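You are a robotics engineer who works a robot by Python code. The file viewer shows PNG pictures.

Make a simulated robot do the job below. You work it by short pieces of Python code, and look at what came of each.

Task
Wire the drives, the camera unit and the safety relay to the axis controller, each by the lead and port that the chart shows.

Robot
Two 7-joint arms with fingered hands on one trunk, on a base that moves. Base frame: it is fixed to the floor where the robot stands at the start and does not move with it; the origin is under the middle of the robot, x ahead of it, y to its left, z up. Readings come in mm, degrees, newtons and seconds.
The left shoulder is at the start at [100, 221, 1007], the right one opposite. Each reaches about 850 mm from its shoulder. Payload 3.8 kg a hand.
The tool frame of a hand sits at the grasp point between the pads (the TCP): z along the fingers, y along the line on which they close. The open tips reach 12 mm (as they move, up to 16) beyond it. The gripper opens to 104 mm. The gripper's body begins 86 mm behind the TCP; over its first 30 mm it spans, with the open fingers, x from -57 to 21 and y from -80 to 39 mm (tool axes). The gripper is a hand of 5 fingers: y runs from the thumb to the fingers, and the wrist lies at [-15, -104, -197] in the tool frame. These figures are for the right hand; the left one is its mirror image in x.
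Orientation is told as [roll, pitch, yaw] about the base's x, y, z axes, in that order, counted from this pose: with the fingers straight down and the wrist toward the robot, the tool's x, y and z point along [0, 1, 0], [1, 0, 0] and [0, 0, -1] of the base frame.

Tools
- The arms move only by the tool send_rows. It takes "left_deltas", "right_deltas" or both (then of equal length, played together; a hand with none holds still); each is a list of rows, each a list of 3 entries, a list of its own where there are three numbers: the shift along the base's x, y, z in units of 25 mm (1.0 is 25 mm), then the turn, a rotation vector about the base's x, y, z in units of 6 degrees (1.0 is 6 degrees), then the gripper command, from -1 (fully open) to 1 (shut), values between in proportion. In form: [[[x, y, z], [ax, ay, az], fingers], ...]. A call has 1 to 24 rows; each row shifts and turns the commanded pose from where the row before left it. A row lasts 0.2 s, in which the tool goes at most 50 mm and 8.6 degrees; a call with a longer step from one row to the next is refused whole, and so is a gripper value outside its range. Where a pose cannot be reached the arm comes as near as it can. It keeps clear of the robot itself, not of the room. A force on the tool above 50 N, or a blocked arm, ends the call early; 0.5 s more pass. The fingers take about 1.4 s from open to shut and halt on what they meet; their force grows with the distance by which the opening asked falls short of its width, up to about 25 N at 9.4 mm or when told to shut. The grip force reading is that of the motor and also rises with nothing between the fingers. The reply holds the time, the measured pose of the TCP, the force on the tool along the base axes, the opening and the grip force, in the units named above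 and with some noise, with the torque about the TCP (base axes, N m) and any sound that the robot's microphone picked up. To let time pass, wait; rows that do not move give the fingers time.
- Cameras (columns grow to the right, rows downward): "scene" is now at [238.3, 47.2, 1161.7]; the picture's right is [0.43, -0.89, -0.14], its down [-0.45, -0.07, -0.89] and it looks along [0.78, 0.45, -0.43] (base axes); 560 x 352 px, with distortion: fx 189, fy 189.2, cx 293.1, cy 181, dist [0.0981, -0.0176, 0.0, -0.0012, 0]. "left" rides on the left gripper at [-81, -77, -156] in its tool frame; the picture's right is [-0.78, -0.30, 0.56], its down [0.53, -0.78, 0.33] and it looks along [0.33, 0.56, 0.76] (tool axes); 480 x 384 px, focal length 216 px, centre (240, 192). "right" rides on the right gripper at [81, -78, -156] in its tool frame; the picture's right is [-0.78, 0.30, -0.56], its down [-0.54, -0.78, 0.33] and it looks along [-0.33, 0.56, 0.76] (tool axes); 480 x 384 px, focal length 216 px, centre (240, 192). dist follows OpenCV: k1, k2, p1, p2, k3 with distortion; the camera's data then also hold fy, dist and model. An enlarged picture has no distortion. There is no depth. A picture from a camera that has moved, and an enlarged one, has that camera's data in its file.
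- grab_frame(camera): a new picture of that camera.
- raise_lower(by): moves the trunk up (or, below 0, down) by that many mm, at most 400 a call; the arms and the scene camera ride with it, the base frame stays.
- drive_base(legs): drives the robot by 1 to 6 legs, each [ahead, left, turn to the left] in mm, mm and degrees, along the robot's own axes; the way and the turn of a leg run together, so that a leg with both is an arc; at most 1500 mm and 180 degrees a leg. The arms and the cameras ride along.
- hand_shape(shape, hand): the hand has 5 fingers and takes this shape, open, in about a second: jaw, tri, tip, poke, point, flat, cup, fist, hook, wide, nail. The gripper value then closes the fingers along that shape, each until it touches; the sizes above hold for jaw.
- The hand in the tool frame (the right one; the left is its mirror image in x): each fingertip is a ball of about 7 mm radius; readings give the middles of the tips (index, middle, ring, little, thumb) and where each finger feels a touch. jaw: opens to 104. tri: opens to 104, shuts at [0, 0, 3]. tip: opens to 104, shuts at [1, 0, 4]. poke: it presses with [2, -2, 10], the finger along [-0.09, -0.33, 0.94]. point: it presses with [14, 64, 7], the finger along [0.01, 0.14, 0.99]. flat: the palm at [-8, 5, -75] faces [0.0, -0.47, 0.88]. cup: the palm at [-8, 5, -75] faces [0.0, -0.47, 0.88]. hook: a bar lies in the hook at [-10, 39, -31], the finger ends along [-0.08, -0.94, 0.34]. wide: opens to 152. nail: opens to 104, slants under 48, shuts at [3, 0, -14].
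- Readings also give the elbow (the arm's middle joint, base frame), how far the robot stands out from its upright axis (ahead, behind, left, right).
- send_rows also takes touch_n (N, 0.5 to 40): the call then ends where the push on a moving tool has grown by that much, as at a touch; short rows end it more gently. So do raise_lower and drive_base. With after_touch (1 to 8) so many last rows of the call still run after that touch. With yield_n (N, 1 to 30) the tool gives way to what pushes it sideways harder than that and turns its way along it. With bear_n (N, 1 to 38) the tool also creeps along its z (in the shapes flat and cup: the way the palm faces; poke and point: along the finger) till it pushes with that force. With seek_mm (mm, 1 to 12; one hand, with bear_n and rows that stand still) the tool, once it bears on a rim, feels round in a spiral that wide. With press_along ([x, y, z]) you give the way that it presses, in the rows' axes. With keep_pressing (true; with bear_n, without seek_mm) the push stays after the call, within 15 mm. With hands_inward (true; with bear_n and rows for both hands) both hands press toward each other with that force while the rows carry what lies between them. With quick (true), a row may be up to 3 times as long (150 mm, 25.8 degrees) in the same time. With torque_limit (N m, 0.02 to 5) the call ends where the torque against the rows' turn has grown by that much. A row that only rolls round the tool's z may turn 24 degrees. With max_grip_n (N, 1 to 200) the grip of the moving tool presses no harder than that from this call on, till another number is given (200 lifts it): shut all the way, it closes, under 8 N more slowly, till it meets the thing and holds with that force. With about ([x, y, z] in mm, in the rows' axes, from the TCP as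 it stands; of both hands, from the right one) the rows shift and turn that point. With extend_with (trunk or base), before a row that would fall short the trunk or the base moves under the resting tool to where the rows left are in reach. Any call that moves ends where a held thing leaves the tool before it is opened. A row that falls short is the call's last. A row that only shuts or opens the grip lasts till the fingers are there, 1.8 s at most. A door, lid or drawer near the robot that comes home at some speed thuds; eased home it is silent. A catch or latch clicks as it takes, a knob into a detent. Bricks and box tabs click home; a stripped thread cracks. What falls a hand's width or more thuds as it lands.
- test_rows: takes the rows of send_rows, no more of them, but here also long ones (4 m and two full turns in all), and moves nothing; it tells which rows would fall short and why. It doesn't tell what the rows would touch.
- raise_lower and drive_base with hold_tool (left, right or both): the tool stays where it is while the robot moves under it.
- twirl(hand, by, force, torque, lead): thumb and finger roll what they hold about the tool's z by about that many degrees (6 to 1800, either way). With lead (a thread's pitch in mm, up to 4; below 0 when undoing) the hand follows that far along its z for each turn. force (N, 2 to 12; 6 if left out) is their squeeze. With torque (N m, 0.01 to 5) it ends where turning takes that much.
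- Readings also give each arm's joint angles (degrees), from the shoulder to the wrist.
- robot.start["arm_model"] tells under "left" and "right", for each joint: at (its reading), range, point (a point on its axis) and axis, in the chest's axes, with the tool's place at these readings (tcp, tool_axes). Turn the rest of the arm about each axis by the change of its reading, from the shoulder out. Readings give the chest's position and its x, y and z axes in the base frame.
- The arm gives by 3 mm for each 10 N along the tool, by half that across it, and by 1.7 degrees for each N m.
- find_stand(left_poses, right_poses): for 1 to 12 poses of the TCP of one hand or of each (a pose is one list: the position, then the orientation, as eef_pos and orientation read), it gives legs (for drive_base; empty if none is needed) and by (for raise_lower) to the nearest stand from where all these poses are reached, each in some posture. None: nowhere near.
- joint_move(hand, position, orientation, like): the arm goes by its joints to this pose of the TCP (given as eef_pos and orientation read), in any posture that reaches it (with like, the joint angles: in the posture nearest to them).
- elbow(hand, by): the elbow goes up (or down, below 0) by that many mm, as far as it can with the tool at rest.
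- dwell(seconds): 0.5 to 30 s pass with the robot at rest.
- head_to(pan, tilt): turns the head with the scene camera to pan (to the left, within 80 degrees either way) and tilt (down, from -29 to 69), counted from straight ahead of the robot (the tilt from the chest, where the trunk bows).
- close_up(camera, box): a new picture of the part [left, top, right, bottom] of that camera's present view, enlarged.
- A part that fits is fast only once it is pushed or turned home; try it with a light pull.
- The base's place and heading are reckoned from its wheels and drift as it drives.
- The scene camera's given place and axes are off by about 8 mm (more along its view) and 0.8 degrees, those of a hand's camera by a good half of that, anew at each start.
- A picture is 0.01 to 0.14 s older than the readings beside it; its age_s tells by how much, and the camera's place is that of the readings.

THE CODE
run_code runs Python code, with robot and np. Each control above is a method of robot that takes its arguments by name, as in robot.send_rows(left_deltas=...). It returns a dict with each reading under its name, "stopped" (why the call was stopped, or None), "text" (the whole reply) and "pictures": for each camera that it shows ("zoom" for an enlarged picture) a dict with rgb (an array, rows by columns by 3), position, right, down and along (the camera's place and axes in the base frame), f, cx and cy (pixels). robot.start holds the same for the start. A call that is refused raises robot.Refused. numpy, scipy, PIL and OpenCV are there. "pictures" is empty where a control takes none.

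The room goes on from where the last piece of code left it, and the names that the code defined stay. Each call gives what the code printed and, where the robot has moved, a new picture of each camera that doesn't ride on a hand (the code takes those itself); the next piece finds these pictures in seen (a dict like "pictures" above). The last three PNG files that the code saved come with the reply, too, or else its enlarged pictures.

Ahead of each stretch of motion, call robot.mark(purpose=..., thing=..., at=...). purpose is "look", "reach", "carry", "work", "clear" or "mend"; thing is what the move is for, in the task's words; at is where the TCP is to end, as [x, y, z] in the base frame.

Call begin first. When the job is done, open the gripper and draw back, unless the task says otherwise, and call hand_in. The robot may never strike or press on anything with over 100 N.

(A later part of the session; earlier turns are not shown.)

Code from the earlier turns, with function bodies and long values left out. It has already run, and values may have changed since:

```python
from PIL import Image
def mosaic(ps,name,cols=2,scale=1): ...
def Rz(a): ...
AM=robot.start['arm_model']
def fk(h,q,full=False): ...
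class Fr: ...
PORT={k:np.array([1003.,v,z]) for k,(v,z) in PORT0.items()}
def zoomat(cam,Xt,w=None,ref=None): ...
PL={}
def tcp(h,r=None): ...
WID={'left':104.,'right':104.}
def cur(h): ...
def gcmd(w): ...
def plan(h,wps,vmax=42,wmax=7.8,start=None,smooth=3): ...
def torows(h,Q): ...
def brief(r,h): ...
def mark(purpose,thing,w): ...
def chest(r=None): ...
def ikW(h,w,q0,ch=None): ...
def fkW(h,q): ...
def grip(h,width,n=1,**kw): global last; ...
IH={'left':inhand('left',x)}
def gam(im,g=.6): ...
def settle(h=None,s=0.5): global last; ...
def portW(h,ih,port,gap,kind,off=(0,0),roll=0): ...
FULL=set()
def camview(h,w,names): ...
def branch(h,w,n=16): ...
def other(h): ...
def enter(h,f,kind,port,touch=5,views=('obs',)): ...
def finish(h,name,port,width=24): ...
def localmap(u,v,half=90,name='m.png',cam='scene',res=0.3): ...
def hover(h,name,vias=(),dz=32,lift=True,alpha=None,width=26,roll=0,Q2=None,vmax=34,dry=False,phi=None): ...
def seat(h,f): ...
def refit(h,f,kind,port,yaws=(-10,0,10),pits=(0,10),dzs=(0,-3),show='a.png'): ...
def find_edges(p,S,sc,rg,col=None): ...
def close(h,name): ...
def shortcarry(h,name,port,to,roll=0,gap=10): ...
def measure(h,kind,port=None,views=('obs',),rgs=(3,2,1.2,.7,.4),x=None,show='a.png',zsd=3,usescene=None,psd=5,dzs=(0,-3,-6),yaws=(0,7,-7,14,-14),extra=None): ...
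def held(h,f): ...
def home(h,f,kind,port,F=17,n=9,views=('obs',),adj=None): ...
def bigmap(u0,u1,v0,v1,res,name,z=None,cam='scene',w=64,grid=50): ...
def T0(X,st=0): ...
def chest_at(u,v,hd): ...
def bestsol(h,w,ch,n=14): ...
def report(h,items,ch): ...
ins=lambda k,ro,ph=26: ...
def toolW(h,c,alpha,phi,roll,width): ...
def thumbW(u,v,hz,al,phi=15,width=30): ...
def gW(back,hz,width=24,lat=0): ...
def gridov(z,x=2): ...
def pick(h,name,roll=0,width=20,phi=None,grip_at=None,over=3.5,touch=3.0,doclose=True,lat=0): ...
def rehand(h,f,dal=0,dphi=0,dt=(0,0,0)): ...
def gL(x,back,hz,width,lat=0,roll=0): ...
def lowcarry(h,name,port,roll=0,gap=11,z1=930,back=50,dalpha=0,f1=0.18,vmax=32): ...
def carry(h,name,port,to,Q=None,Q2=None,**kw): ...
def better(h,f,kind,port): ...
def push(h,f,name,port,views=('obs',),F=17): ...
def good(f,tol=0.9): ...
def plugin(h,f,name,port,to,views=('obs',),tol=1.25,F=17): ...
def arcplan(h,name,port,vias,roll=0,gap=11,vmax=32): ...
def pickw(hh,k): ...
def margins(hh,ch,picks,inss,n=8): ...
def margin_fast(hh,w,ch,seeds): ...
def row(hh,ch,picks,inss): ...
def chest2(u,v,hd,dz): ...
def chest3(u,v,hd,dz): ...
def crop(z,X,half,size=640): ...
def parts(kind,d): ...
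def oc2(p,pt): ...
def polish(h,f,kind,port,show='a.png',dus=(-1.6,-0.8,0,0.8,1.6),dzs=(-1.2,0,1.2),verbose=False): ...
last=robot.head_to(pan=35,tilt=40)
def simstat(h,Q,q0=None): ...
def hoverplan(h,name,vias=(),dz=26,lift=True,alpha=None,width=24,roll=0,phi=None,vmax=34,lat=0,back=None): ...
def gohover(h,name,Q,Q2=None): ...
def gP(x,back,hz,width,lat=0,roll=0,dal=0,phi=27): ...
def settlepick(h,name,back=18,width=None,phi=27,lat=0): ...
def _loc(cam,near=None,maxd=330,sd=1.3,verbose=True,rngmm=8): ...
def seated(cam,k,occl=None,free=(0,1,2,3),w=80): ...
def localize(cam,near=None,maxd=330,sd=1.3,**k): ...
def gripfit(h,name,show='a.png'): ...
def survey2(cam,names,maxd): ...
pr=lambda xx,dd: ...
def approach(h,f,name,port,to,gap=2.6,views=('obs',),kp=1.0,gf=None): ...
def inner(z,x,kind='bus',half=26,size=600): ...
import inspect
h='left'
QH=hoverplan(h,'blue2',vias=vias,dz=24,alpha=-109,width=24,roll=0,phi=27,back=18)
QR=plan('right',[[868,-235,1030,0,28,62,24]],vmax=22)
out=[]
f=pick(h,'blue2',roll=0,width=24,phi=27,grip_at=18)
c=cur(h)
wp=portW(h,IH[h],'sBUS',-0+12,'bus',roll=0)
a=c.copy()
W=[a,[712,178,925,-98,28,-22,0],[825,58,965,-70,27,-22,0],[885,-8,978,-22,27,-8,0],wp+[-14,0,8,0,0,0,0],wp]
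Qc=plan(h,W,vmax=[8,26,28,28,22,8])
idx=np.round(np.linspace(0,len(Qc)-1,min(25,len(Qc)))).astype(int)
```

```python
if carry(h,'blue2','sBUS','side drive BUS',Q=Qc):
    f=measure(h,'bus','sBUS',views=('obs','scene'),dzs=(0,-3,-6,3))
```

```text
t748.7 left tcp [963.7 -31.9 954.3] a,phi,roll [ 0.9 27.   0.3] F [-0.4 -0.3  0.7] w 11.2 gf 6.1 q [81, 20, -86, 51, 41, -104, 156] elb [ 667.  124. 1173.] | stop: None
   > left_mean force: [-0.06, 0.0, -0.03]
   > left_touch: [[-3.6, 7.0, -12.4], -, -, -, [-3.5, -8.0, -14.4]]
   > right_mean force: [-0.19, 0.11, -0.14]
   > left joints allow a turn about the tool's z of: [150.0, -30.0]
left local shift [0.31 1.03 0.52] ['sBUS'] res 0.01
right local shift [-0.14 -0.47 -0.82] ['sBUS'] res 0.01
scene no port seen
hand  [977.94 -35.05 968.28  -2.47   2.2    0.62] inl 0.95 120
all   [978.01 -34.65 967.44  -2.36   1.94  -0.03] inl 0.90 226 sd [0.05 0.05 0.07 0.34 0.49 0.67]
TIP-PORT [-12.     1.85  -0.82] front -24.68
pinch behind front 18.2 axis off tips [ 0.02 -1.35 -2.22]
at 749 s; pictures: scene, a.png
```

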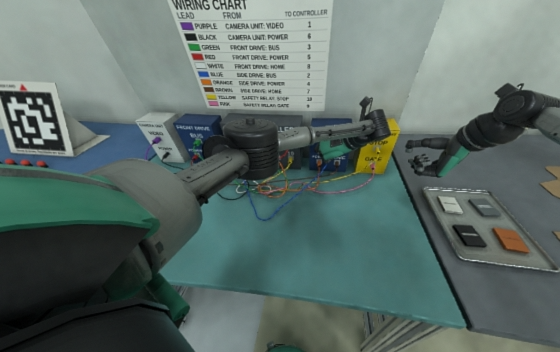

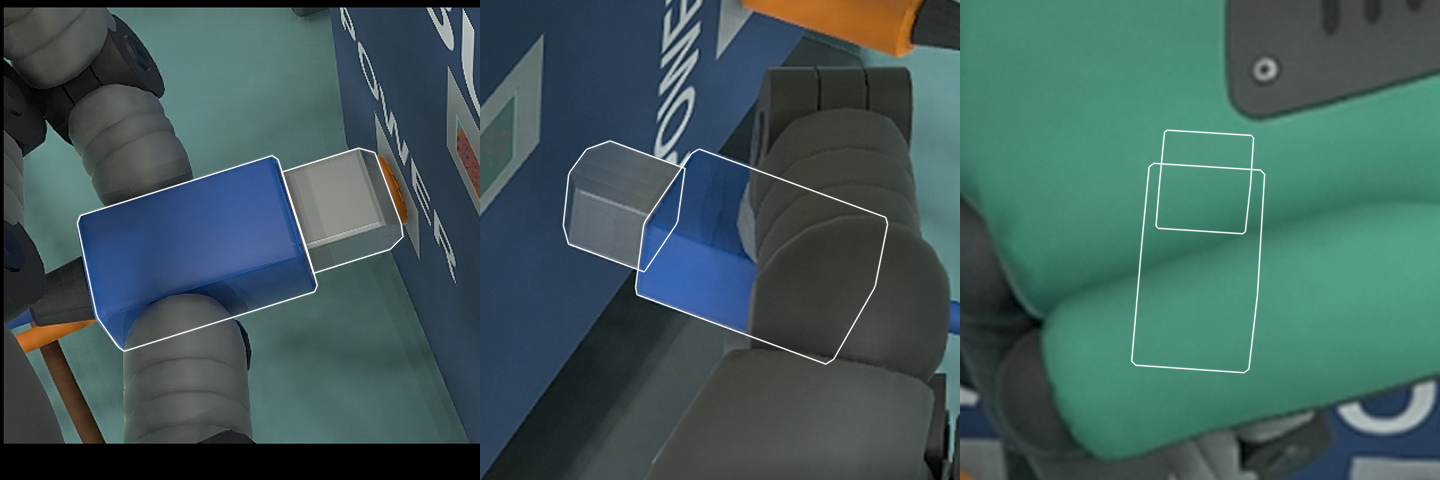

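```python
f=measure(h,'bus','sBUS',views=('obs',),x=f['x'],dzs=(0,-1.5,1.5),yaws=(0,))
f=approach(h,f,'blue2','sBUS','side drive BUS',gap=2.4)
f=polish(h,f,'bus','sBUS',dus=(-0.8,0,0.8),dzs=(-1,0,1)); print(cur(h))
```

```text
left local shift [0.31 1.03 0.52] ['sBUS'] res 0.01
right local shift [-0.14 -0.47 -0.82] ['sBUS'] res 0.01
hand  [977.93 -35.08 968.33  -2.44   2.14   0.84] inl 0.95 120
all   [978.   -34.66 967.45  -2.33   1.9    0.11] inl 0.89 226 sd [0.05 0.05 0.07 0.36 0.51 0.67]
TIP-PORT [-12.01   1.85  -0.82] front -24.69
pinch behind front 18.2 axis off tips [ 0.02 -1.37 -2.2 ]
step [ 9.06 -2.97  1.72  2.32 -1.91 -0.    0.  ]
t750.6 left tcp [972.7 -35.8 955.8] a,phi,roll [ 3.1 25.1  0.3] F [-0.2 -0.8 -0.6] w 11.2 gf 5.5 q [82, 14, -85, 39, 42, -102, 152] elb [ 658.   92. 1175.] | stop: None
   > left_mean force: [-0.16, -0.02, 0.02]
   > left_touch: [[-3.1, 7.2, -12.5], -, -, -, [-3.2, -8.3, -15.0]]
   > right_mean force: [-0.15, -0.26, 0.21]
   > left joints allow a turn about the tool's z of: [150.0, -10.0]
left local shift [0.47 0.64 0.35] ['sBUS'] res 0.00
right local shift [-0.18 -0.46 -0.83] ['sBUS'] res 0.01
hand  [987.92 -37.84 969.85  -0.47   0.54  -0.17] inl 0.93 122
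all   [987.92 -37.46 969.05  -0.2   -0.08  -0.42] inl 0.90 221 sd [0.05 0.06 0.07 0.35 0.51 0.68]
TIP-PORT [-1.91 -0.87  0.17] front -14.61
pinch behind front 18.6 axis off tips [-0.01 -0.79 -1.59]
polish du 0 [987.92 -37.46 969.05  -0.18  -0.12  -0.47] inl 0.90 221 TIP-PORT [-1.91 -0.86  0.16]
[972.69 -35.8  955.8    3.09  25.1    0.3    0.  ]
at 751 s; pictures: scene, a.png
```

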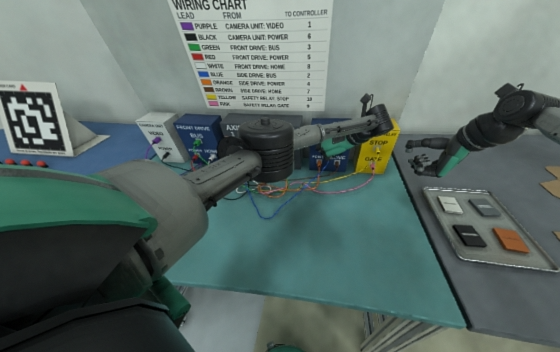

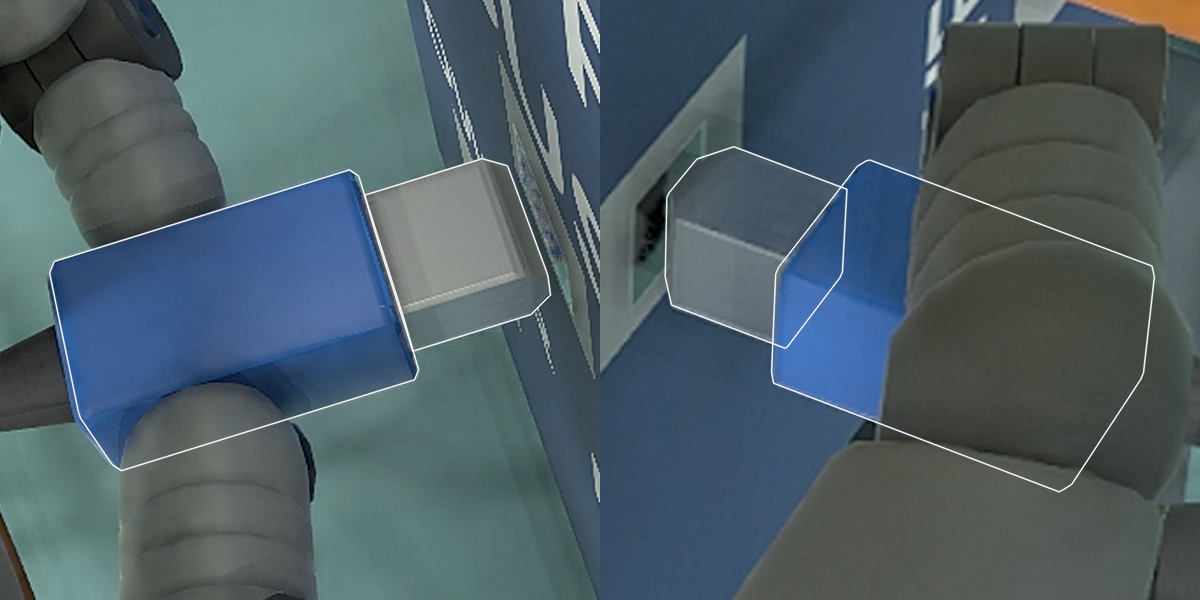

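```python
f=push(h,f,'blue2','sBUS',F=18)
print(f.get('done'),f['tip'],cur(h))
```

```text
t753.1 left tcp [980.8 -34.7 955.9] a,phi,roll [ 3.1 25.2  0.4] F [ 1.  -1.6 -0.3] w 11.4 gf 12.9 q [83, 12, -85, 34, 41, -101, 150] elb [ 659.   82. 1173.] | stop: stopped in row 10 (left hand): the force on the tool changed by as much as was asked; the commanded pose now lies on the row's line, as far along as the tool got
   > left_touch: [[-0.4, 7.1, -11.8], -, -, -, [-2.8, -8.7, -12.7]]
   > left joints allow a turn about the tool's z of: [150.0, -10.0]
   > stopped in row 10 (left hand): the force on the tool changed by as much as was asked; the commanded pose now lies on the row's line, as far along as the tool got
hand went in by 6.1 mean F [ 1.11 -1.12  0.12]
left no port seen
right local shift [-0.12 -0.47 -0.8 ] ['sBUS'] res 0.00
hand  [996.57 -37.9  969.83   0.12   0.55  -0.91] inl 0.92 63
all   [996.57 -37.9  969.82   0.53  -0.34  -0.68] inl 0.86 98 sd [0.09 0.1  0.14 0.79 1.16 0.94]
TIP-PORT [ 6.74 -1.14  0.89] front -5.96
pinch behind front 19.3 axis off tips [ 0.01 -1.68 -0.68]
t755.7 left tcp [991.7 -36.6 957. ] a,phi,roll [ 3.4 25.1  0.2] F [-14.6   0.2  -0.6] w 10.6 gf 24.9 q [83, 3, -85, 17, 41, -94, 145] elb [ 643.   46. 1179.] | stop: None
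   > left_mean force: [-9.84, -3.62, -0.62]
   > left_touch: [[-1.0, 8.4, -9.9], -, -, -, [-1.2, -7.8, -12.5]]
   > right_mean force: [0.06, -0.05, 0.17]
   > left joints allow a turn about the tool's z of: [0.0, 0.0]
   > heard: snap
left no port seen
right no port seen
hand  [1004.31  -36.32  969.53    0.04   -0.08   -1.19] inl 0.88 32
all   [1004.13  -36.09  969.06   -0.07    0.05   -1.79] inl 0.84 43 sd [0.18 0.2  0.35 1.05 2.08 1.44]
TIP-PORT [14.3   0.54  0.21] front 1.6
pinch behind front 15.9 axis off tips [ 0.    1.83 -2.13]
True [14.3   0.54  0.21] [992.22 -36.67 957.     3.39  25.     0.4    0.  ]
at 756 s; pictures: scene, a.png
```

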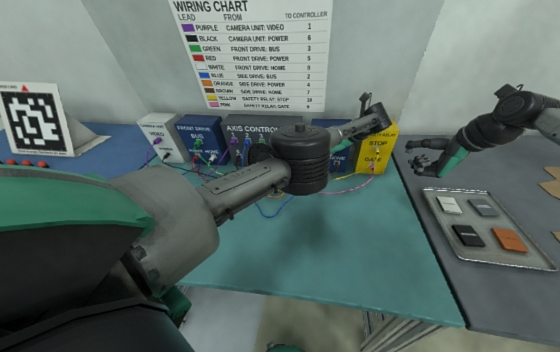

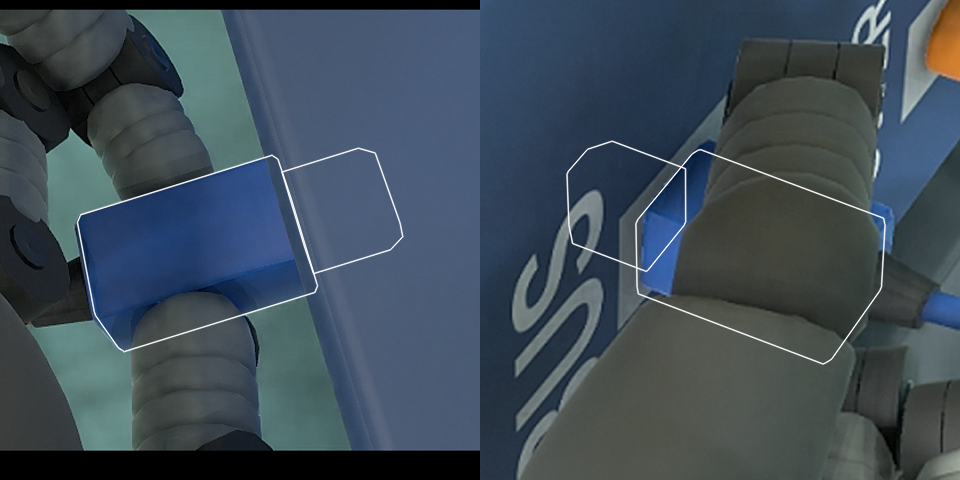

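```python
ok=finish(h,'blue2','sBUS',width=25); print(ok,len(FULL))
c=cur('left'); cr=cur('right'); print(c,cr)
a=c.copy(); a[:3]+=[-16,0,26]
for end in ([760,330,1040,-20,27,-10,25],[740,420,1030,-15,27,-10,25],[760,480,1020,-10,27,-5,25],[700,520,1020,-20,27,-10,25]):
    W=[a,[880,40,1030,0,27,-3,25],end]
    QL=plan('left',W,vmax=[11,30,36]); print(end,simstat('left',QL))
for end in ([740,-260,1060,0,28,62,24],[700,-280,1060,0,28,50,24]):
    QR=plan('right',[end],vmax=16); print(end,simstat('right',QR))
```

```text
t757.0 left tcp [991.6 -36.8 956.7] a,phi,roll [ 3.5 25.   0.4] F [-8.6  0.8  0. ] w 10.5 gf 25.0 q [84, -4, -84, 2, 40, -89, 140] elb [ 618.   13. 1185.] | stop: None
   > left_mean force: [-8.82, -2.77, -0.55]
   > left_touch: [[-2.3, 8.3, -9.7], -, -, -, [-1.2, -8.2, -11.8]]
   > left hand out of reach, approached as far as the arm can: row 2 (row 2: joint 4 at its end (1 is at the shoulder); short by 0.0 mm and 0.0 degrees)
   > right_mean force: [-0.01, 0.03, 0.26]
   > left joints allow a turn about the tool's z of: [0.0, 0.0]
pull: hand moved -0.7, force -8.6
t759.3 left tcp [992.1 -36.4 956.6] a,phi,roll [ 3.4 25.1  0.3] F [0.1 0.5 1. ] w 25.1 gf 0.1 q [84, -5, -84, 2, 40, -89, 140] elb [ 619.    8. 1181.] | stop: None
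   > left_mean force: [-1.32, -1.07, 0.63]
   > left_touch: [-, [12.0, 1.2, -24.1], -, -, -]
   > right_mean force: [0.02, 0.06, -0.03]
   > left joints allow a turn about the tool's z of: [0.0, 0.0]
True 20
[992.1  -36.42 956.6    3.39  25.1    0.3   25.  ] [ 866.54 -235.94 1030.8    -0.41   27.9    62.1    24.  ]
[760, 330, 1040, -20, 27, -10, 25] {'n': 19, 'err': np.float64(238.6), 'j6': -89, 'step': 14, 'marg': 0, 'q': array([  97.,   53.,  -64.,    5.,   58., -107.,   52.])}
[740, 420, 1030, -15, 27, -10, 25] {'n': 22, 'err': np.float64(231.9), 'j6': -89, 'step': 12, 'marg': 0, 'q': array([  94.,   69.,  -59.,    5.,   63., -102.,   40.])}
[760, 480, 1020, -10, 27, -5, 25] {'n': 23, 'err': np.float64(216.1), 'j6': -89, 'step': 10, 'marg': 0, 'q': array([ 93.,  71., -56.,   5.,  56., -93.,  44.])}
[700, 520, 1020, -20, 27, -10, 25] {'n': 25, 'err': np.float64(235.1), 'j6': -89, 'step': 16, 'marg': 0, 'q': array([ 46.,  88., -41.,   5., 109., -94.,  15.])}
[740, -260, 1060, 0, 28, 62, 24] {'n': 12, 'err': np.float64(0.5), 'j6': -68, 'step': 6, 'marg': 33, 'q': array([ 82.,  39., -75.,  92.,  92., -69., 134.])}
[700, -280, 1060, 0, 28, 50, 24] {'n': 14, 'err': np.float64(0.4), 'j6': -68, 'step': 7, 'marg': 33, 'q': array([ 87.,  46., -79., 103.,  84., -73., 139.])}
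at 759 s; pictures: scene
```

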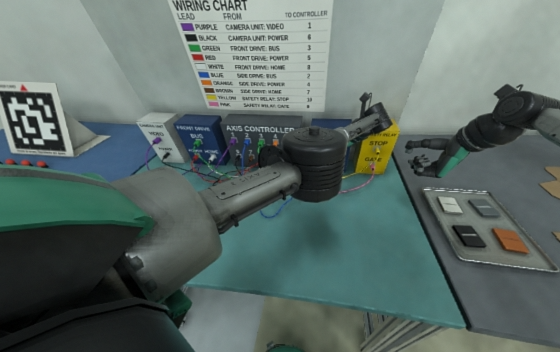

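```python
print(last['text'])
for d in (-4,-8,-16):
    c=cur('left'); w=c.copy(); w[0]+=d
    print(d,robot.test_rows(left_deltas=torows('left',plan('left',[w],vmax=2,smooth=1)))['text'])
zs=[zoomat('left',PORT['sBUS']+[-14,0,0],90),zoomat('right',PORT['sBUS']+[-14,0,0],70)]
mosaic([gam(np.array(Image.fromarray(z['rgb']).resize((600,int(600*z['rgb'].shape[0]/z['rgb'].shape[1])))),.8) for z in zs],'a.png',2)
```

```text
time: 759.3
left_eef_pos: [911.3, 299.6, 956.6]
left_orientation: [-25.1, -0.3, 112.9]
left_force: [-0.1, 0.5, 1.0]
left_mean force: [-1.32, -1.07, 0.63]
left_moment: [-0.02, -0.01, -0.01]
left_gripper_width: 25.1
left_grip_force: 0.1
left_shape: nail
left_fingertips: [[-2.1, 19.7, -13.0], [8.3, -4.3, -47.8], [25.0, -5.9, -57.6], [37.3, -8.1, -63.6], [-1.9, -19.7, -15.4]]
left_touch: [-, [12.0, 1.2, -24.1], -, -, -]
left_joint angles: [84.0, -4.9, -84.5, 1.9, 39.9, -89.0, 140.1]
left_elbow: [545.1, 217.2, 1181.3]
right_eef_pos: [859.6, 69.6, 1030.8]
right_orientation: [27.9, 62.1, -70.9]
right_force: [-0.8, 0.6, -0.1]
right_mean force: [0.02, 0.06, -0.03]
right_moment: [0.0, 0.02, -0.01]
right_gripper_width: 23.6
right_grip_force: 0.1
right_shape: nail
right_fingertips: [[2.1, 19.8, -14.6], [-8.7, -4.0, -47.1], [-25.1, -7.4, -54.7], [-35.9, -9.5, -60.9], [1.6, -19.2, -15.5]]
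right_joint angles: [84.6, 9.9, -75.9, 47.7, 92.4, -67.9, 118.2]
right_elbow: [490.1, -187.3, 1191.5]
left joints allow a turn about the tool's z of: [0.0, 0.0]
trunk travel left (down, up): [-304.0, 153.0]
robot x, y, heading: [209.9, 93.3, -7.8]
stands out: [696.0, 352.0, 348.0, 318.0]
chest position: [197.0, 96.2, 1232.3]
chest axes: [[0.9888, -0.1354, -0.0629], [0.1357, 0.9908, 0.0001], [0.0624, -0.0086, 0.998]]
head pan, tilt: [35.0, 40.1]
-4 left hand would fall short: row 2 (row 2: joint 4 at its end (1 is at the shoulder); short by 4.0 mm and 0.0 degrees; another posture of the arm reaches the last pose; with extend_with the robot looks for a place from which the rows are in reach)
left fingertips at the last pose, as now bent (base frame): [[894.0, 316.0, 970.0], [881.0, 284.0, 996.0], [864.0, 275.0, 999.0], [853.0, 268.0, 998.0], [909.0, 279.0, 971.0]]
-8 left hand would fall short: row 2 (row 2: joint 4 at its end (1 is at the shoulder); short by 4.0 mm and 0.0 degrees; another posture of the arm reaches the last pose; with extend_with the robot looks for a place from which the rows are in reach)
left fingertips at the last pose, as now bent (base frame): [[891.0, 315.0, 970.0], [877.0, 283.0, 996.0], [861.0, 274.0, 999.0], [849.0, 267.0, 998.0], [905.0, 278.0, 971.0]]
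-16 left hand would fall short: row 2, 5, 8 (row 2: joint 4 at its end (1 is at the shoulder); short by 4.0 mm and 0.0 degrees; another posture of the arm reaches the last pose; with extend_with the robot looks for a place from which the rows are in reach)
left fingertips at the last pose, as now bent (base frame): [[883.0, 312.0, 970.0], [869.0, 280.0, 996.0], [853.0, 271.0, 999.0], [842.0, 264.0, 998.0], [898.0, 275.0, 971.0]]
at 759 s; pictures: scene, a.png
```

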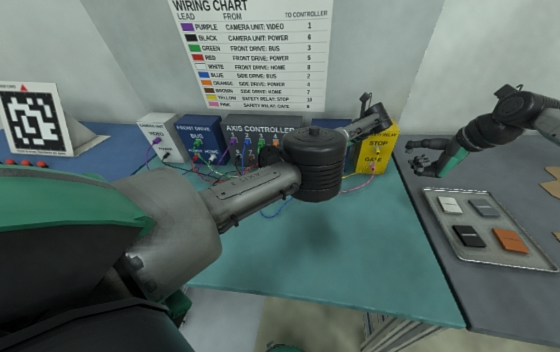

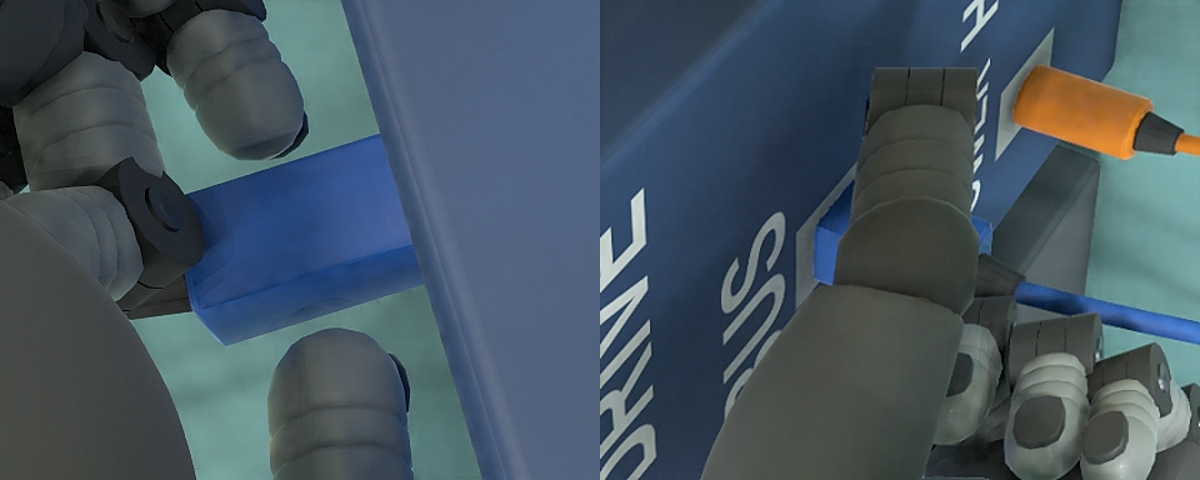

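```python
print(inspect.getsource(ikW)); 
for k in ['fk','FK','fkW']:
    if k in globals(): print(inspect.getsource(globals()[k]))
print({k:(np.round(v,2).tolist() if not isinstance(v,str) else v) for k,v in AM['left'].items()})
def tr(ds,rv=None):
    rows=[[(Rz(Fr.th)@np.array(d,float)/25).tolist(),[0,0,0],gcmd(25)] for d in ds]
    return robot.test_rows(left_deltas=rows)['text'].split('\n')[0]
for ds in ([[-8,0,0]],[[-16,0,0]],[[-30,0,0]],[[0,0,10]],[[0,0,25]],[[-10,0,20]],[[-16,0,26]],[[-16,0,26],[-30,10,20]],[[0,3,0]],[[2,0,0]],[[0,-3,0]]):
    print(ds,tr(ds))
```

```text
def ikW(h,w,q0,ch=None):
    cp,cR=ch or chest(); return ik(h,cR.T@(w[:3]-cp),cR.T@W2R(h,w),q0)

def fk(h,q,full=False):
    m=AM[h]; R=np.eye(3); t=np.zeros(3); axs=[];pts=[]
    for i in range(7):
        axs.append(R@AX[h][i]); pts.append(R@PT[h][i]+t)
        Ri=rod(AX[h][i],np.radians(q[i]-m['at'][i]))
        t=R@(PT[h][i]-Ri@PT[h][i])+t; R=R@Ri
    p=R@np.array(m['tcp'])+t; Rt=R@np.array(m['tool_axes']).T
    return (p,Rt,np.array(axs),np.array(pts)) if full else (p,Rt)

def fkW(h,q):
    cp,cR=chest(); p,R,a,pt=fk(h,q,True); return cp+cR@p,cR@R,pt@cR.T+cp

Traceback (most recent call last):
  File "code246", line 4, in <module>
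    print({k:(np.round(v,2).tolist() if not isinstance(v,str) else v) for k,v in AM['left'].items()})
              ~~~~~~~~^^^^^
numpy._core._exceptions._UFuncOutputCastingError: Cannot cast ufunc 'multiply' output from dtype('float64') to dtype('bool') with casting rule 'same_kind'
at 759 s; pictures: none, as the robot has not moved
```

```python
print(AM['left'])
q=np.array(last['left_joint angles'])
for j4 in (2,4,6,8,10,12,15,20,25,30):
    qq=q.copy(); qq[3]=j4; p,R,pt=fkW('left',qq); print(j4,np.linalg.norm(pt[5]-pt[1]).round(2),np.linalg.norm(pt[6]-pt[1]).round(2))
print(pt)
def tr(ds,rv=None):
    rows=[[(Rz(Fr.th)@np.array(d,float)/25).tolist(),[0,0,0],gcmd(25)] for d in ds]
    return robot.test_rows(left_deltas=rows)['text'].split('\n')[0]
for ds in ([[-8,0,0]],[[-16,0,0]],[[-30,0,0]],[[0,0,10]],[[0,0,25]],[[-10,0,20]],[[-16,0,26]],[[-16,0,26],[-30,10,20]],[[0,3,0]],[[2,0,0]],[[0,-3,0]]):
    print(ds,tr(ds))
```

```text
{'at': [31.67, 121.22, 49.02, 82.34, 117.58, -112.71, 17.24], 'range': [[-66.0, 170.0], [-23.0, 147.0], [-147.0, 147.0], [2.0, 144.0], [-164.0, 164.0], [-115.0, 115.0], [-172.0, 172.0]], 'point': [[39.7, 152.0, 0.2], [39.7, 221.0, 0.2], [15.8, 295.9, 38.9], [-33.4, 459.1, 155.5], [-23.3, 457.0, 264.0], [17.0, 395.9, 474.7], [62.4, 395.9, 443.5]], 'axis': [[0.0, -1.0, -0.0001], [0.851, 0.0, 0.5252], [0.2723, -0.8551, -0.4412], [0.937, 0.34, -0.0806], [-0.1807, 0.274, -0.9446], [-0.1688, -0.9548, -0.2447], [-0.824, 0.0005, 0.5666]], 'slides': [False, False, False, False, False, False, False], 'tcp': [178.6, 380.8, 320.8], 'tool_axes': [[0.0009, 1.0, 0.0005], [0.9484, -0.001, 0.3171], [0.3171, 0.0002, -0.9484]]}
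2 620.9 624.99
4 621.65 626.43
6 622.21 627.67
8 622.58 628.73
10 622.76 629.6
12 622.76 630.27
15 622.39 630.93
20 620.84 631.07
25 618.11 630.02
30 614.21 627.78
[[ 355.84  127.33 1230.02]
 [ 387.51  188.64 1230.03]
 [ 460.6   142.55 1215.46]
 [ 615.79    9.79 1184.74]
 [ 690.05  -68.62 1170.1 ]
 [ 793.65 -265.15 1150.15]
 [ 823.57 -246.18 1107.97]]
[[-8, 0, 0]] left hand would fall short: row 1 (row 1: joint 4 at its end (1 is at the shoulder); short by 8.0 mm and 0.0 degrees; another posture of the arm reaches the last pose; with extend_with the robot looks for a place from which the rows are in reach)
[[-16, 0, 0]] left hand would fall short: row 1 (row 1: joint 4 at its end (1 is at the shoulder); short by 16.0 mm and 0.0 degrees; another posture of the arm reaches the last pose; with extend_with the robot looks for a place from which the rows are in reach)
[[-30, 0, 0]] left hand would fall short: row 1 (row 1: joint 4 at its end (1 is at the shoulder); short by 30.0 mm and 0.0 degrees; another posture of the arm reaches the last pose; with extend_with the robot looks for a place from which the rows are in reach)
[[0, 0, 10]] every row is in reach
[[0, 0, 25]] left hand would fall short: row 1 (row 1: joint 4 at its end (1 is at the shoulder); short by 18.0 mm and 0.0 degrees; another posture of the arm reaches the last pose; with extend_with the robot looks for a place from which the rows are in reach)
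[[-10, 0, 20]] left hand would fall short: row 1 (row 1: joint 4 at its end (1 is at the shoulder); short by 23.0 mm and 0.0 degrees; another posture of the arm reaches the last pose; with extend_with the robot looks for a place from which the rows are in reach)
[[-16, 0, 26]] left hand would fall short: row 1 (row 1: joint 4 at its end (1 is at the shoulder); short by 31.0 mm and 0.0 degrees; another posture of the arm reaches the last pose; with extend_with the robot looks for a place from which the rows are in reach)
[[-16, 0, 26], [-30, 10, 20]] left hand would fall short: row 1, 2 (row 1: joint 4 at its end (1 is at the shoulder); short by 31.0 mm and 0.0 degrees; another posture of the arm reaches the last pose; with extend_with the robot looks for a place from which the rows are in reach)
[[0, 3, 0]] every row is in reach
[[2, 0, 0]] every row is in reach
[[0, -3, 0]] every row is in reach
at 759 s; pictures: scene
```

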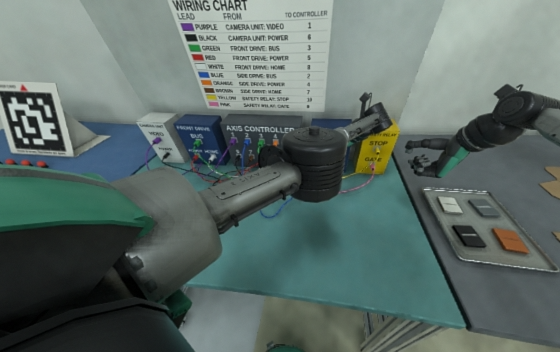

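```python
def jac(h,q):
    p,R,a,pt=fk(h,q,True); return np.r_[np.cross(a,p-pt).T,a.T*200],p,R
from scipy.spatial.transform import Rotation as Rot
q0=np.array(last['left_joint angles']); J,p0,R0=jac('left',q0)
def selfmotion(sgn,n=120,ds=1.0):
    q=q0.copy(); prev=None; out=[]
    for i in range(n):
        J,p,R=jac('left',q); nv=np.linalg.svd(J)[2][-1]
        if prev is None: nv*=np.sign(nv[3])*sgn
        elif nv@prev<0: nv=-nv
        prev=nv; q=q+nv*ds
        for k in range(4):
            J,p,R=jac('left',q); e=np.r_[p0-p,Rot.from_matrix(R0@R.T).as_rotvec()*200]; q=q+np.degrees(np.linalg.pinv(J)@e)
        out.append(np.r_[q,fkW('left',q)[2][3]])
    return np.array(out)
np.set_printoptions(linewidth=160,suppress=True)
print(np.r_[q0,fkW('left',q0)[2][3]].round(1)); print(selfmotion(1)[4::5].round(1)); print(); print(selfmotion(-1,30)[4::5].round(1))
```

```text
[  84.    -4.9  -84.5    1.9   39.9  -89.   140.1  615.8    9.8 1184.7]
[[  83.9   -4.9  -81.     1.9   36.4  -89.   140.1  616.1    9.8 1186.2]
 [  83.9   -4.9  -77.4    1.9   32.8  -89.1  140.   616.5   10.  1187.7]
 [  83.8   -4.9  -73.9    1.9   29.3  -89.1  140.   616.9   10.2 1189.1]
 [  83.8   -5.   -70.4    1.9   25.8  -89.1  139.9  617.4   10.5 1190.5]
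 [  83.7   -5.   -66.8    1.9   22.2  -89.1  139.9  617.9   10.8 1191.9]
 [  83.6   -5.   -63.3    1.9   18.7  -89.2  139.8  618.4   11.2 1193.2]
 [  83.6   -5.   -59.8    1.9   15.1  -89.2  139.8  619.    11.7 1194.5]
 [  83.5   -5.1  -56.2    1.9   11.6  -89.2  139.7  619.6   12.3 1195.8]
 [  83.5   -5.1  -52.7    1.9    8.1  -89.2  139.6  620.3   13.  1197. ]
 [  83.4   -5.1  -49.2    1.9    4.5  -89.2  139.6  621.    13.7 1198.1]
 [  83.4   -5.2  -45.6    1.9    1.   -89.2  139.5  621.7   14.4 1199.2]
 [  83.3   -5.2  -42.1    1.9   -2.5  -89.2  139.5  622.5   15.3 1200.2]
 [  83.3   -5.3  -38.6    1.9   -6.1  -89.2  139.4  623.2   16.2 1201.1]
 [  83.3   -5.3  -35.     1.9   -9.6  -89.2  139.4  624.    17.1 1202. ]
 [  83.2   -5.4  -31.5    1.9  -13.2  -89.2  139.3  624.8   18.1 1202.8]
 [  83.2   -5.4  -28.     1.9  -16.7  -89.2  139.3  625.7   19.1 1203.5]
 [  83.2   -5.5  -24.4    1.9  -20.2  -89.2  139.2  626.5   20.2 1204.1]
 [  83.2   -5.5  -20.9    1.9  -23.8  -89.1  139.2  627.4   21.4 1204.7]
 [  83.1   -5.6  -17.4    1.9  -27.3  -89.1  139.1  628.2   22.5 1205.2]
 [  83.1   -5.7  -13.8    1.9  -30.8  -89.1  139.1  629.1   23.7 1205.5]
 [  83.1   -5.7  -10.3    1.9  -34.4  -89.1  139.   629.9   24.9 1205.8]
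 [  83.1   -5.8   -6.8    1.9  -37.9  -89.   139.   630.8   26.1 1206. ]
 [  83.1   -5.8   -3.2    1.9  -41.4  -89.   138.9  631.6   27.4 1206.1]
 [  83.1   -5.9    0.3    1.9  -45.   -88.9  138.9  632.4   28.7 1206.1]]

[[  84.1   -4.9  -88.     1.9   43.4  -89.   140.1  615.5    9.8 1183.3]
 [  84.1   -4.9  -91.6    1.9   47.   -88.9  140.2  615.3    9.9 1181.8]
 [  84.2   -4.9  -95.1    1.9   50.5  -88.9  140.2  615.1   10.1 1180.3]
 [  84.2   -4.9  -98.6    1.9   54.   -88.8  140.3  615.    10.4 1178.8]
 [  84.3   -4.9 -102.2    1.9   57.6  -88.8  140.3  614.9   10.7 1177.3]
 [  84.4   -4.9 -105.7    1.9   61.1  -88.7  140.3  614.9   11.1 1175.9]]
at 759 s; pictures: none, as the robot has not moved
```

```python
def rowsT(ds,rvs,g):
    return [[(Rz(Fr.th)@np.array(d,float)/25).tolist(),(Rz(Fr.th)@np.array(r,float)/6).tolist(),g] for d,r in zip(ds,rvs)]
RP=rowsT([[-0.35,0,0]]*7,[[0,0.035,0.07]]*7,1.0)
print(robot.test_rows(left_deltas=RP)['text'].split('\n')[0])
def simrows(ds,rvs,q=None):
    q=np.array(last['left_joint angles']) if q is None else q.copy(); cp,cR=chest(); J,p,R=jac('left',q); o=[]
    for d,r in zip(ds,rvs):
        p=p+cR.T@np.array(d,float); R=Rot.from_rotvec(np.radians(cR.T@np.array(r,float))).as_matrix()@R
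        for k in range(30):
            J,pp,RR=jac('left',q); e=np.r_[p-pp,Rot.from_matrix(R@RR.T).as_rotvec()*200]; q=q+np.degrees(J.T@np.linalg.solve(J@J.T+4*np.eye(6),e))
        o.append(np.r_[q,np.linalg.norm(e)])
    return np.array(o)
print(simrows([[-0.35,0,0]]*7,[[0,0.035,0.07]]*7).round(1))
DS=[[-1,0,3],[-3,0,7],[-5,0,9],[-6,0,8],[-5,0,4]]
RV=[[0,0,(0.694*-d[0]+0.194*d[2])/262*57.3*1.08] for d in DS]; print(RV)
print(simrows(DS,RV).round(1)); print(robot.test_rows(left_deltas=rowsT(DS,RV,gcmd(25)))['text'].split('\n')[0])
```

```text
every row is in reach
[[ 84.   -5.  -84.5   1.8  39.9 -89.  140.1   0. ]
 [ 84.   -5.  -84.5   1.7  39.9 -89.1 140.1   0. ]
 [ 84.   -5.1 -84.5   1.6  39.9 -89.1 140.1   0. ]
 [ 84.   -5.1 -84.4   1.5  40.  -89.2 140.1   0. ]
 [ 84.   -5.2 -84.4   1.5  40.  -89.2 140.1   0. ]
 [ 84.1  -5.3 -84.4   1.4  40.  -89.3 140.1   0. ]
 [ 84.1  -5.3 -84.4   1.3  40.  -89.3 140.2   0. ]]
[[0, 0, 0.30138925190839694], [0, 0, 0.8125227480916031], [0, 0, 1.2320112366412213], [0, 0, 1.3501104732824427], [0, 0, 1.002898717557252]]
[[ 84.3  -5.6 -84.5   0.7  39.9 -89.  139.8   0. ]
 [ 85.1  -7.3 -84.3  -2.2  40.1 -89.1 139.2   0. ]
 [ 86.1  -9.3 -84.2  -5.5  40.2 -89.5 138.7   0. ]
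 [ 87.  -11.3 -84.1  -8.6  40.3 -90.1 138.5   0. ]
 [ 87.5 -12.7 -84.  -10.8  40.4 -90.4 138.5   0. ]]
left hand would fall short: row 2, 4 (row 2: joint 4 at its end (1 is at the shoulder); short by 8.0 mm and 1.0 degrees; another posture of the arm reaches the last pose; with extend_with the robot looks for a place from which the rows are in reach)
at 759 s; pictures: scene
```

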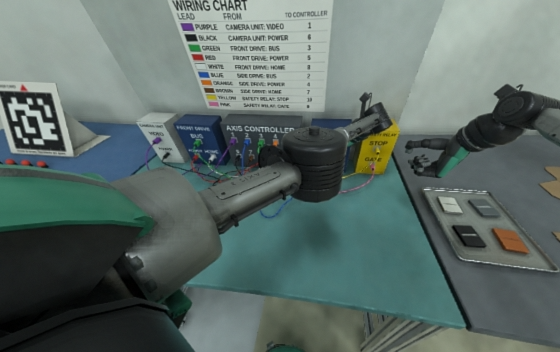

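```python
S=[]
for i in range(6):
    d=np.zeros(6); d[i]=0.2 if i<3 else 0.05
    S.append((simrows([d[:3]],[d[3:]])[0,3]-q0[3])/d[i])
S=np.array(S); print('dj4 per mm / per deg',S.round(3))
def comp(ds,dj4,wts=(0.3,0.6,1.0)):
    q=np.array(last['left_joint angles']); rvs=[]
    for d,dj in zip(ds,dj4):
        s=np.array([(simrows([np.zeros(3)],[np.eye(3)[i]*0.03],q)[0,3]-q[3])/0.03 for i in range(3)]); dirn=s*np.array(wts); dirn/=dirn@s
        sd=np.array([(simrows([np.eye(3)[i]*0.1],[np.zeros(3)],q)[0,3]-q[3])/0.1 for i in range(3)])
        k=dj-sd@np.array(d,float)
        for it in range(4):
            j=simrows([d],[dirn*k],q)[0,3]; k+=(q[3]+dj-j)
        rvs.append(dirn*k); q=simrows([d],[dirn*k],q)[0,:7]
    return np.array(rvs),q
DP=[[-0.35,0,0]]*7; RVP,qe=comp(DP,[0.15]*7); print(RVP.round(3),RVP.sum(0),qe.round(1))
print(robot.test_rows(left_deltas=rowsT(DP,RVP,1.0))['text'].split('\n')[0])
RV,qe=comp(DS,[1.0]*5); print(RV.round(2),RV.sum(0),qe.round(1)); print(robot.test_rows(left_deltas=rowsT(DS,RV,gcmd(25)))['text'].split('\n')[0])
```

```text
dj4 per mm / per deg [ 1.98 -1.25 -0.38  4.61  5.26  5.86]
[[0.02 0.05 0.09]
 [0.02 0.05 0.09]
 [0.02 0.05 0.09]
 [0.02 0.05 0.09]
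 [0.02 0.05 0.09]
 [0.02 0.04 0.08]
 [0.02 0.04 0.08]] [0.14 0.32 0.59] [ 84.   -4.5 -84.4   3.   40.  -90.1 140.7]
every row is in reach
[[0.1  0.22 0.42]
 [0.22 0.51 0.94]
 [0.32 0.75 1.37]
 [0.34 0.82 1.48]
 [0.26 0.64 1.13]] [1.25 2.95 5.34] [ 86.7  -3.2 -83.5   6.9  40.9 -99.5 141.9]
every row is in reach
at 759 s; pictures: scene
```

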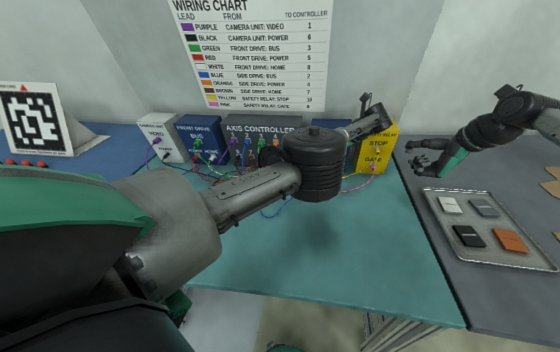

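```python
h='left'
mark('work','blue lead plug in side drive BUS (light pull)',cur(h)[:3]+[-2,0,0])
grip(h,0,max_grip_n=200); u0=tcp(h)[0][0]; F0=Rz(Fr.th).T@np.array(last[h+'_force']); print('F0',F0,u0)
DP=[[-0.45,0,0]]*8; RVP,qe=comp(DP,[0.15]*8)
last=robot.send_rows(left_deltas=rowsT(DP+[[0,0,0]]*2,list(RVP)+[[0,0,0]]*2,1.0),touch_n=float(np.clip(3.0-F0[0],2,9))); brief(last,h)
print('moved',tcp(h)[0][0]-u0,'F',Rz(Fr.th).T@np.array(last[h+'_force']))
zs=[zoomat('left',PORT['sBUS']+[-14,0,0],90),zoomat('right',PORT['sBUS']+[-14,0,0],70)]
mosaic([gam(np.array(Image.fromarray(z['rgb']).resize((600,int(600*z['rgb'].shape[0]/z['rgb'].shape[1])))),.8) for z in zs],'a.png',2)
settle(); print(Rz(Fr.th).T@np.array(last[h+'_mean force']))
```

```text
t760.6 left tcp [991.9 -35.9 955.5] a,phi,roll [ 3.4 25.1  0.3] F [1.2 0.7 0.2] w 10.4 gf 20.2 q [84, -5, -84, 2, 40, -89, 140] elb [ 619.    8. 1181.] | stop: None
   > left_mean force: [-0.83, 0.22, 0.8]
   > left_touch: [[-3.7, 6.8, -10.5], -, -, -, [-2.9, -9.2, -12.4]]
   > right_mean force: [-0.13, -0.12, 0.19]
   > left joints allow a turn about the tool's z of: [0.0, 0.0]
F0 [1.22 0.74 0.2 ] 991.8529118086632
t762.0 left tcp [991.1 -36.2 955.9] a,phi,roll [ 3.6 25.   0.4] F [-0.  -1.3  0. ] w 9.3 gf 15.0 q [84, -5, -84, 2, 40, -89, 140] elb [ 619.    8. 1181.] | stop: stopped in row 5 (left hand): the force on the tool changed by as much as was asked; the commanded pose now lies on the row's line, as far along as the tool got
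   > left_touch: [[-3.7, 7.5, -11.7], -, -, -, [-3.4, -9.2, -13.0]]
   > left joints allow a turn about the tool's z of: [0.0, 0.0]
   > stopped in row 5 (left hand): the force on the tool changed by as much as was asked; the commanded pose now lies on the row's line, as far along as the tool got
moved -0.7325460929689598 F [-0.02 -1.26  0.  ]
[-0.14 -1.6  -0.15]
at 763 s; pictures: scene, a.png
```

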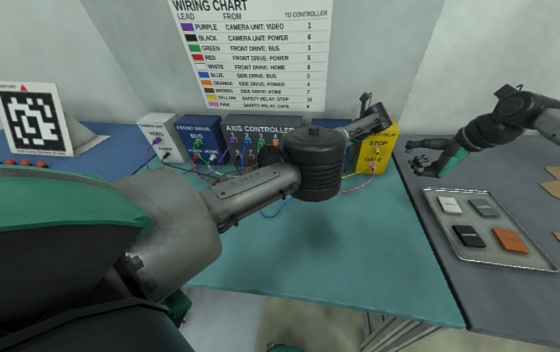

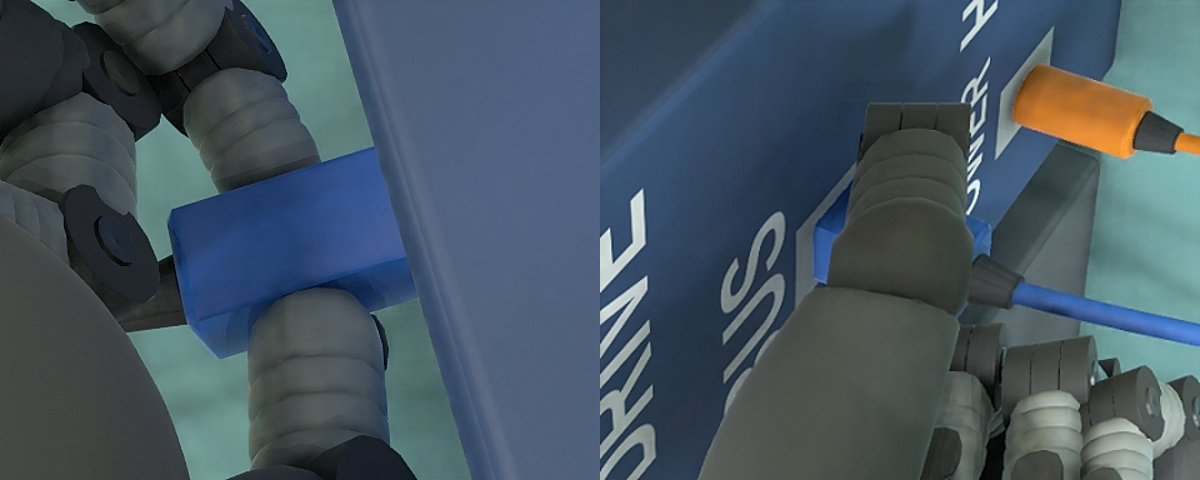

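```python
DP=[[-0.55,0,0]]*4; RVP,qe=comp(DP,[0.3]*4); u0=tcp(h)[0][0]
last=robot.send_rows(left_deltas=rowsT(DP+[[0,0,0]]*4,list(RVP)+[[0,0,0]]*4,1.0)); brief(last,h)
print('moved',tcp(h)[0][0]-u0,'F',Rz(Fr.th).T@np.array(last[h+'_force']),'mean',Rz(Fr.th).T@np.array(last[h+'_mean force']))
zs=[zoomat('left',PORT['sBUS']+[-14,0,0],90),zoomat('right',PORT['sBUS']+[-14,0,0],70)]
mosaic([gam(np.array(Image.fromarray(z['rgb']).resize((600,int(600*z['rgb'].shape[0]/z['rgb'].shape[1])))),.8) for z in zs],'a.png',2)
```

```text
t764.2 left tcp [988.9 -34.6 957.1] a,phi,roll [ 4.  25.   0.6] F [ 6.7 -2.1  0.3] w 8.4 gf 25.2 q [84, -5, -84, 2, 40, -90, 140] elb [ 615.    8. 1184.] | stop: None
   > left_mean force: [6.45, -1.06, -0.28]
   > left_touch: [[-3.6, 6.8, -10.1], -, -, -, [-4.0, -9.0, -11.0]]
   > right_mean force: [0.24, -0.21, 0.19]
   > left joints allow a turn about the tool's z of: [0.0, 0.0]
moved -2.250278089860444 F [ 6.66 -2.15  0.3 ] mean [ 5.73 -3.15 -0.28]
at 764 s; pictures: scene, a.png
```

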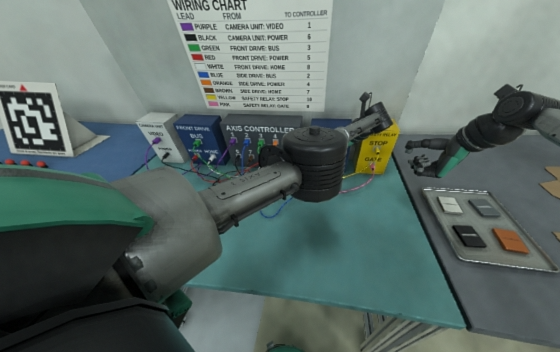

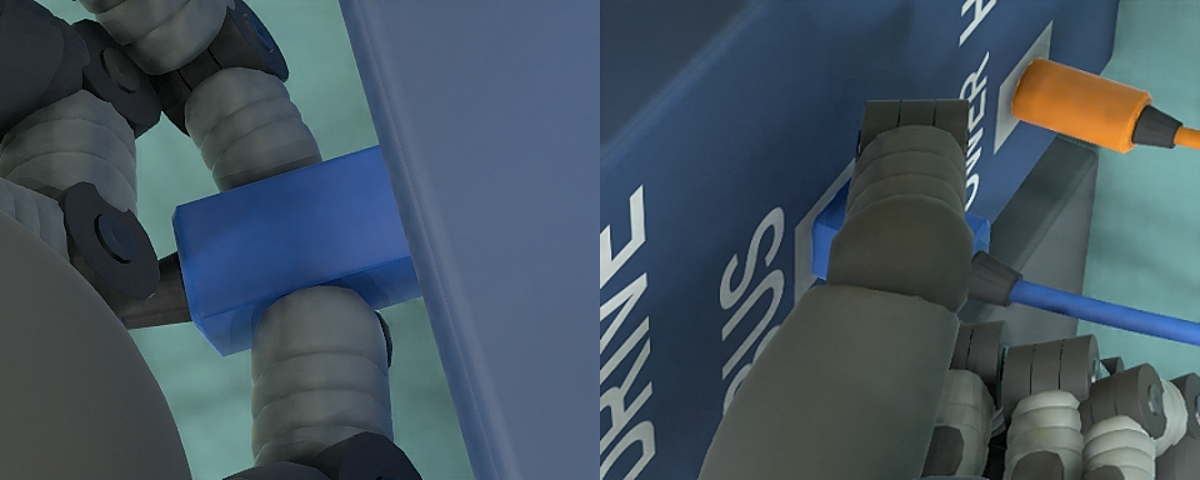

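```python
mark('clear','blue lead plug',cur(h)[:3]+[-28,0,40])
grip(h,25)
DS=[[-0.5,0,3],[-2,0,7],[-5,0,10],[-8,0,10],[-8,0,7],[-4,0,3]]
RV,qe=comp(DS,[1.2]*6); print(RV.sum(0),qe.round(1))
rows=rowsT(DS,RV,gcmd(25))
for r,w in zip(rows,(25,25,25,30,38,44)): r[2]=gcmd(w)
t=robot.test_rows(left_deltas=rows)['text'].split('\n')[0]; print(t)
if 'every row' in t:
    last=robot.send_rows(left_deltas=rows); WID[h]=44; brief(last,h)
zs=[zoomat('left',PORT['sBUS']+[-14,0,0],140),zoomat('right',PORT['sBUS']+[-14,0,0],140)]
mosaic([gam(np.array(Image.fromarray(z['rgb']).resize((600,int(600*z['rgb'].shape[0]/z['rgb'].shape[1])))),.8) for z in zs],'a.png',2)
print(last['robot x, y, heading'],np.degrees(Fr.th))
```

```text
t766.1 left tcp [989.9 -34.7 957. ] a,phi,roll [ 4.2 25.   0.5] F [-0.1  0.3 -0.1] w 25.7 gf 0.0 q [84, -5, -84, 2, 40, -90, 140] elb [ 615.    8. 1184.] | stop: None
   > left_mean force: [1.48, -0.7, -0.43]
   > right_mean force: [0.13, 0.01, -0.12]
   > left joints allow a turn about the tool's z of: [0.0, 0.0]
[1.64 3.97 7.09] [  87.5   -2.4  -83.     8.8   41.2 -103.6  143.2]
every row is in reach
t767.8 left tcp [960.2 -34.1 997.5] a,phi,roll [11.  21.3  2.8] F [-0.2  0.1  1.4] w 42.2 gf 0.0 q [86, 3, -79, 20, 38, -108, 146] elb [ 640.   42. 1197.] | stop: None
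   > left joints allow a turn about the tool's z of: [240.0, 0.0]
[209.9, 93.3, -7.8] 19.51221553107862
at 768 s; pictures: scene, a.png
```

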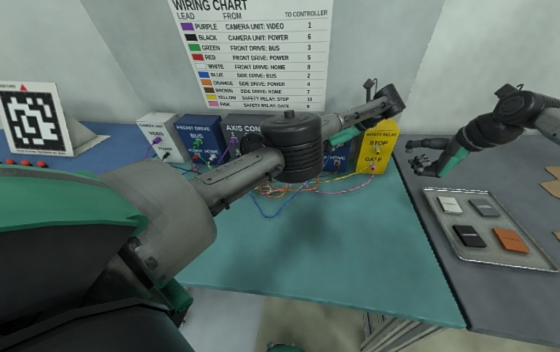

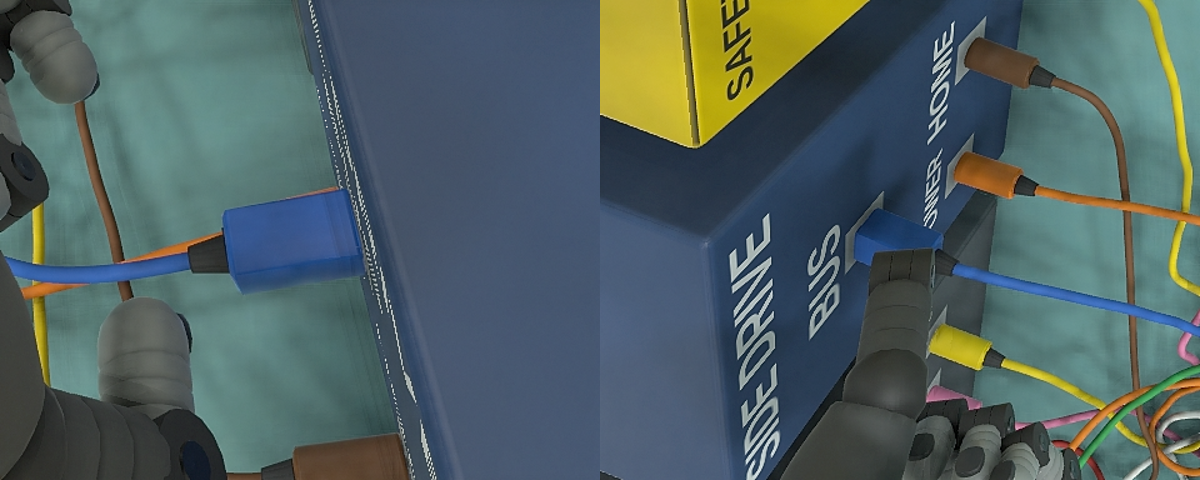

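```python
c=cur('left'); cr=cur('right'); print(c,cr)
for end in ([760,420,1040,-10,25,-8,70],[740,520,1030,-10,25,-8,70],[720,600,1030,-5,25,-5,70]):
    QL=plan('left',[[915,-10,1020,5,23,0,60],[830,160,1045,-5,25,-5,70],end],vmax=[14,32,38]); print(end,simstat('left',QL))
    idx=np.round(np.linspace(0,len(QL)-1,min(25,len(QL)))).astype(int); print(robot.test_rows(left_deltas=torows('left',QL[idx]))['text'].split('\n')[0])
QR=plan('right',[[730,-270,1060,0,28,58,70]],vmax=14); print(simstat('right',QR)); print(robot.test_rows(right_deltas=torows('right',QR))['text'].split('\n')[0])
```

```text
[960.23 -34.14 997.5   10.99  21.3    2.8   44.  ] [ 866.66 -236.51 1030.3    -0.21   27.8    62.1    24.  ]
[760, 420, 1040, -10, 25, -8, 70] {'n': 21, 'err': np.float64(1.2), 'j6': -84, 'step': 12, 'marg': 3, 'q': array([105., 132., -97., 131.,  50., -84., 116.])}
every row is in reach
[740, 520, 1030, -10, 25, -8, 70] {'n': 23, 'err': np.float64(1.1), 'j6': -73, 'step': 13, 'marg': 3, 'q': array([104., 141., -95., 120.,  54., -73., 100.])}
every row is in reach
[720, 600, 1030, -5, 25, -5, 70] {'n': 25, 'err': np.float64(1.1), 'j6': -68, 'step': 13, 'marg': 3, 'q': array([103., 143., -94., 111.,  53., -68.,  95.])}
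every row is in reach
{'n': 14, 'err': np.float64(0.5), 'j6': -68, 'step': 6, 'marg': 33, 'q': array([ 84.,  41., -76.,  95.,  89., -71., 135.])}
every row is in reach
at 768 s; pictures: scene
```

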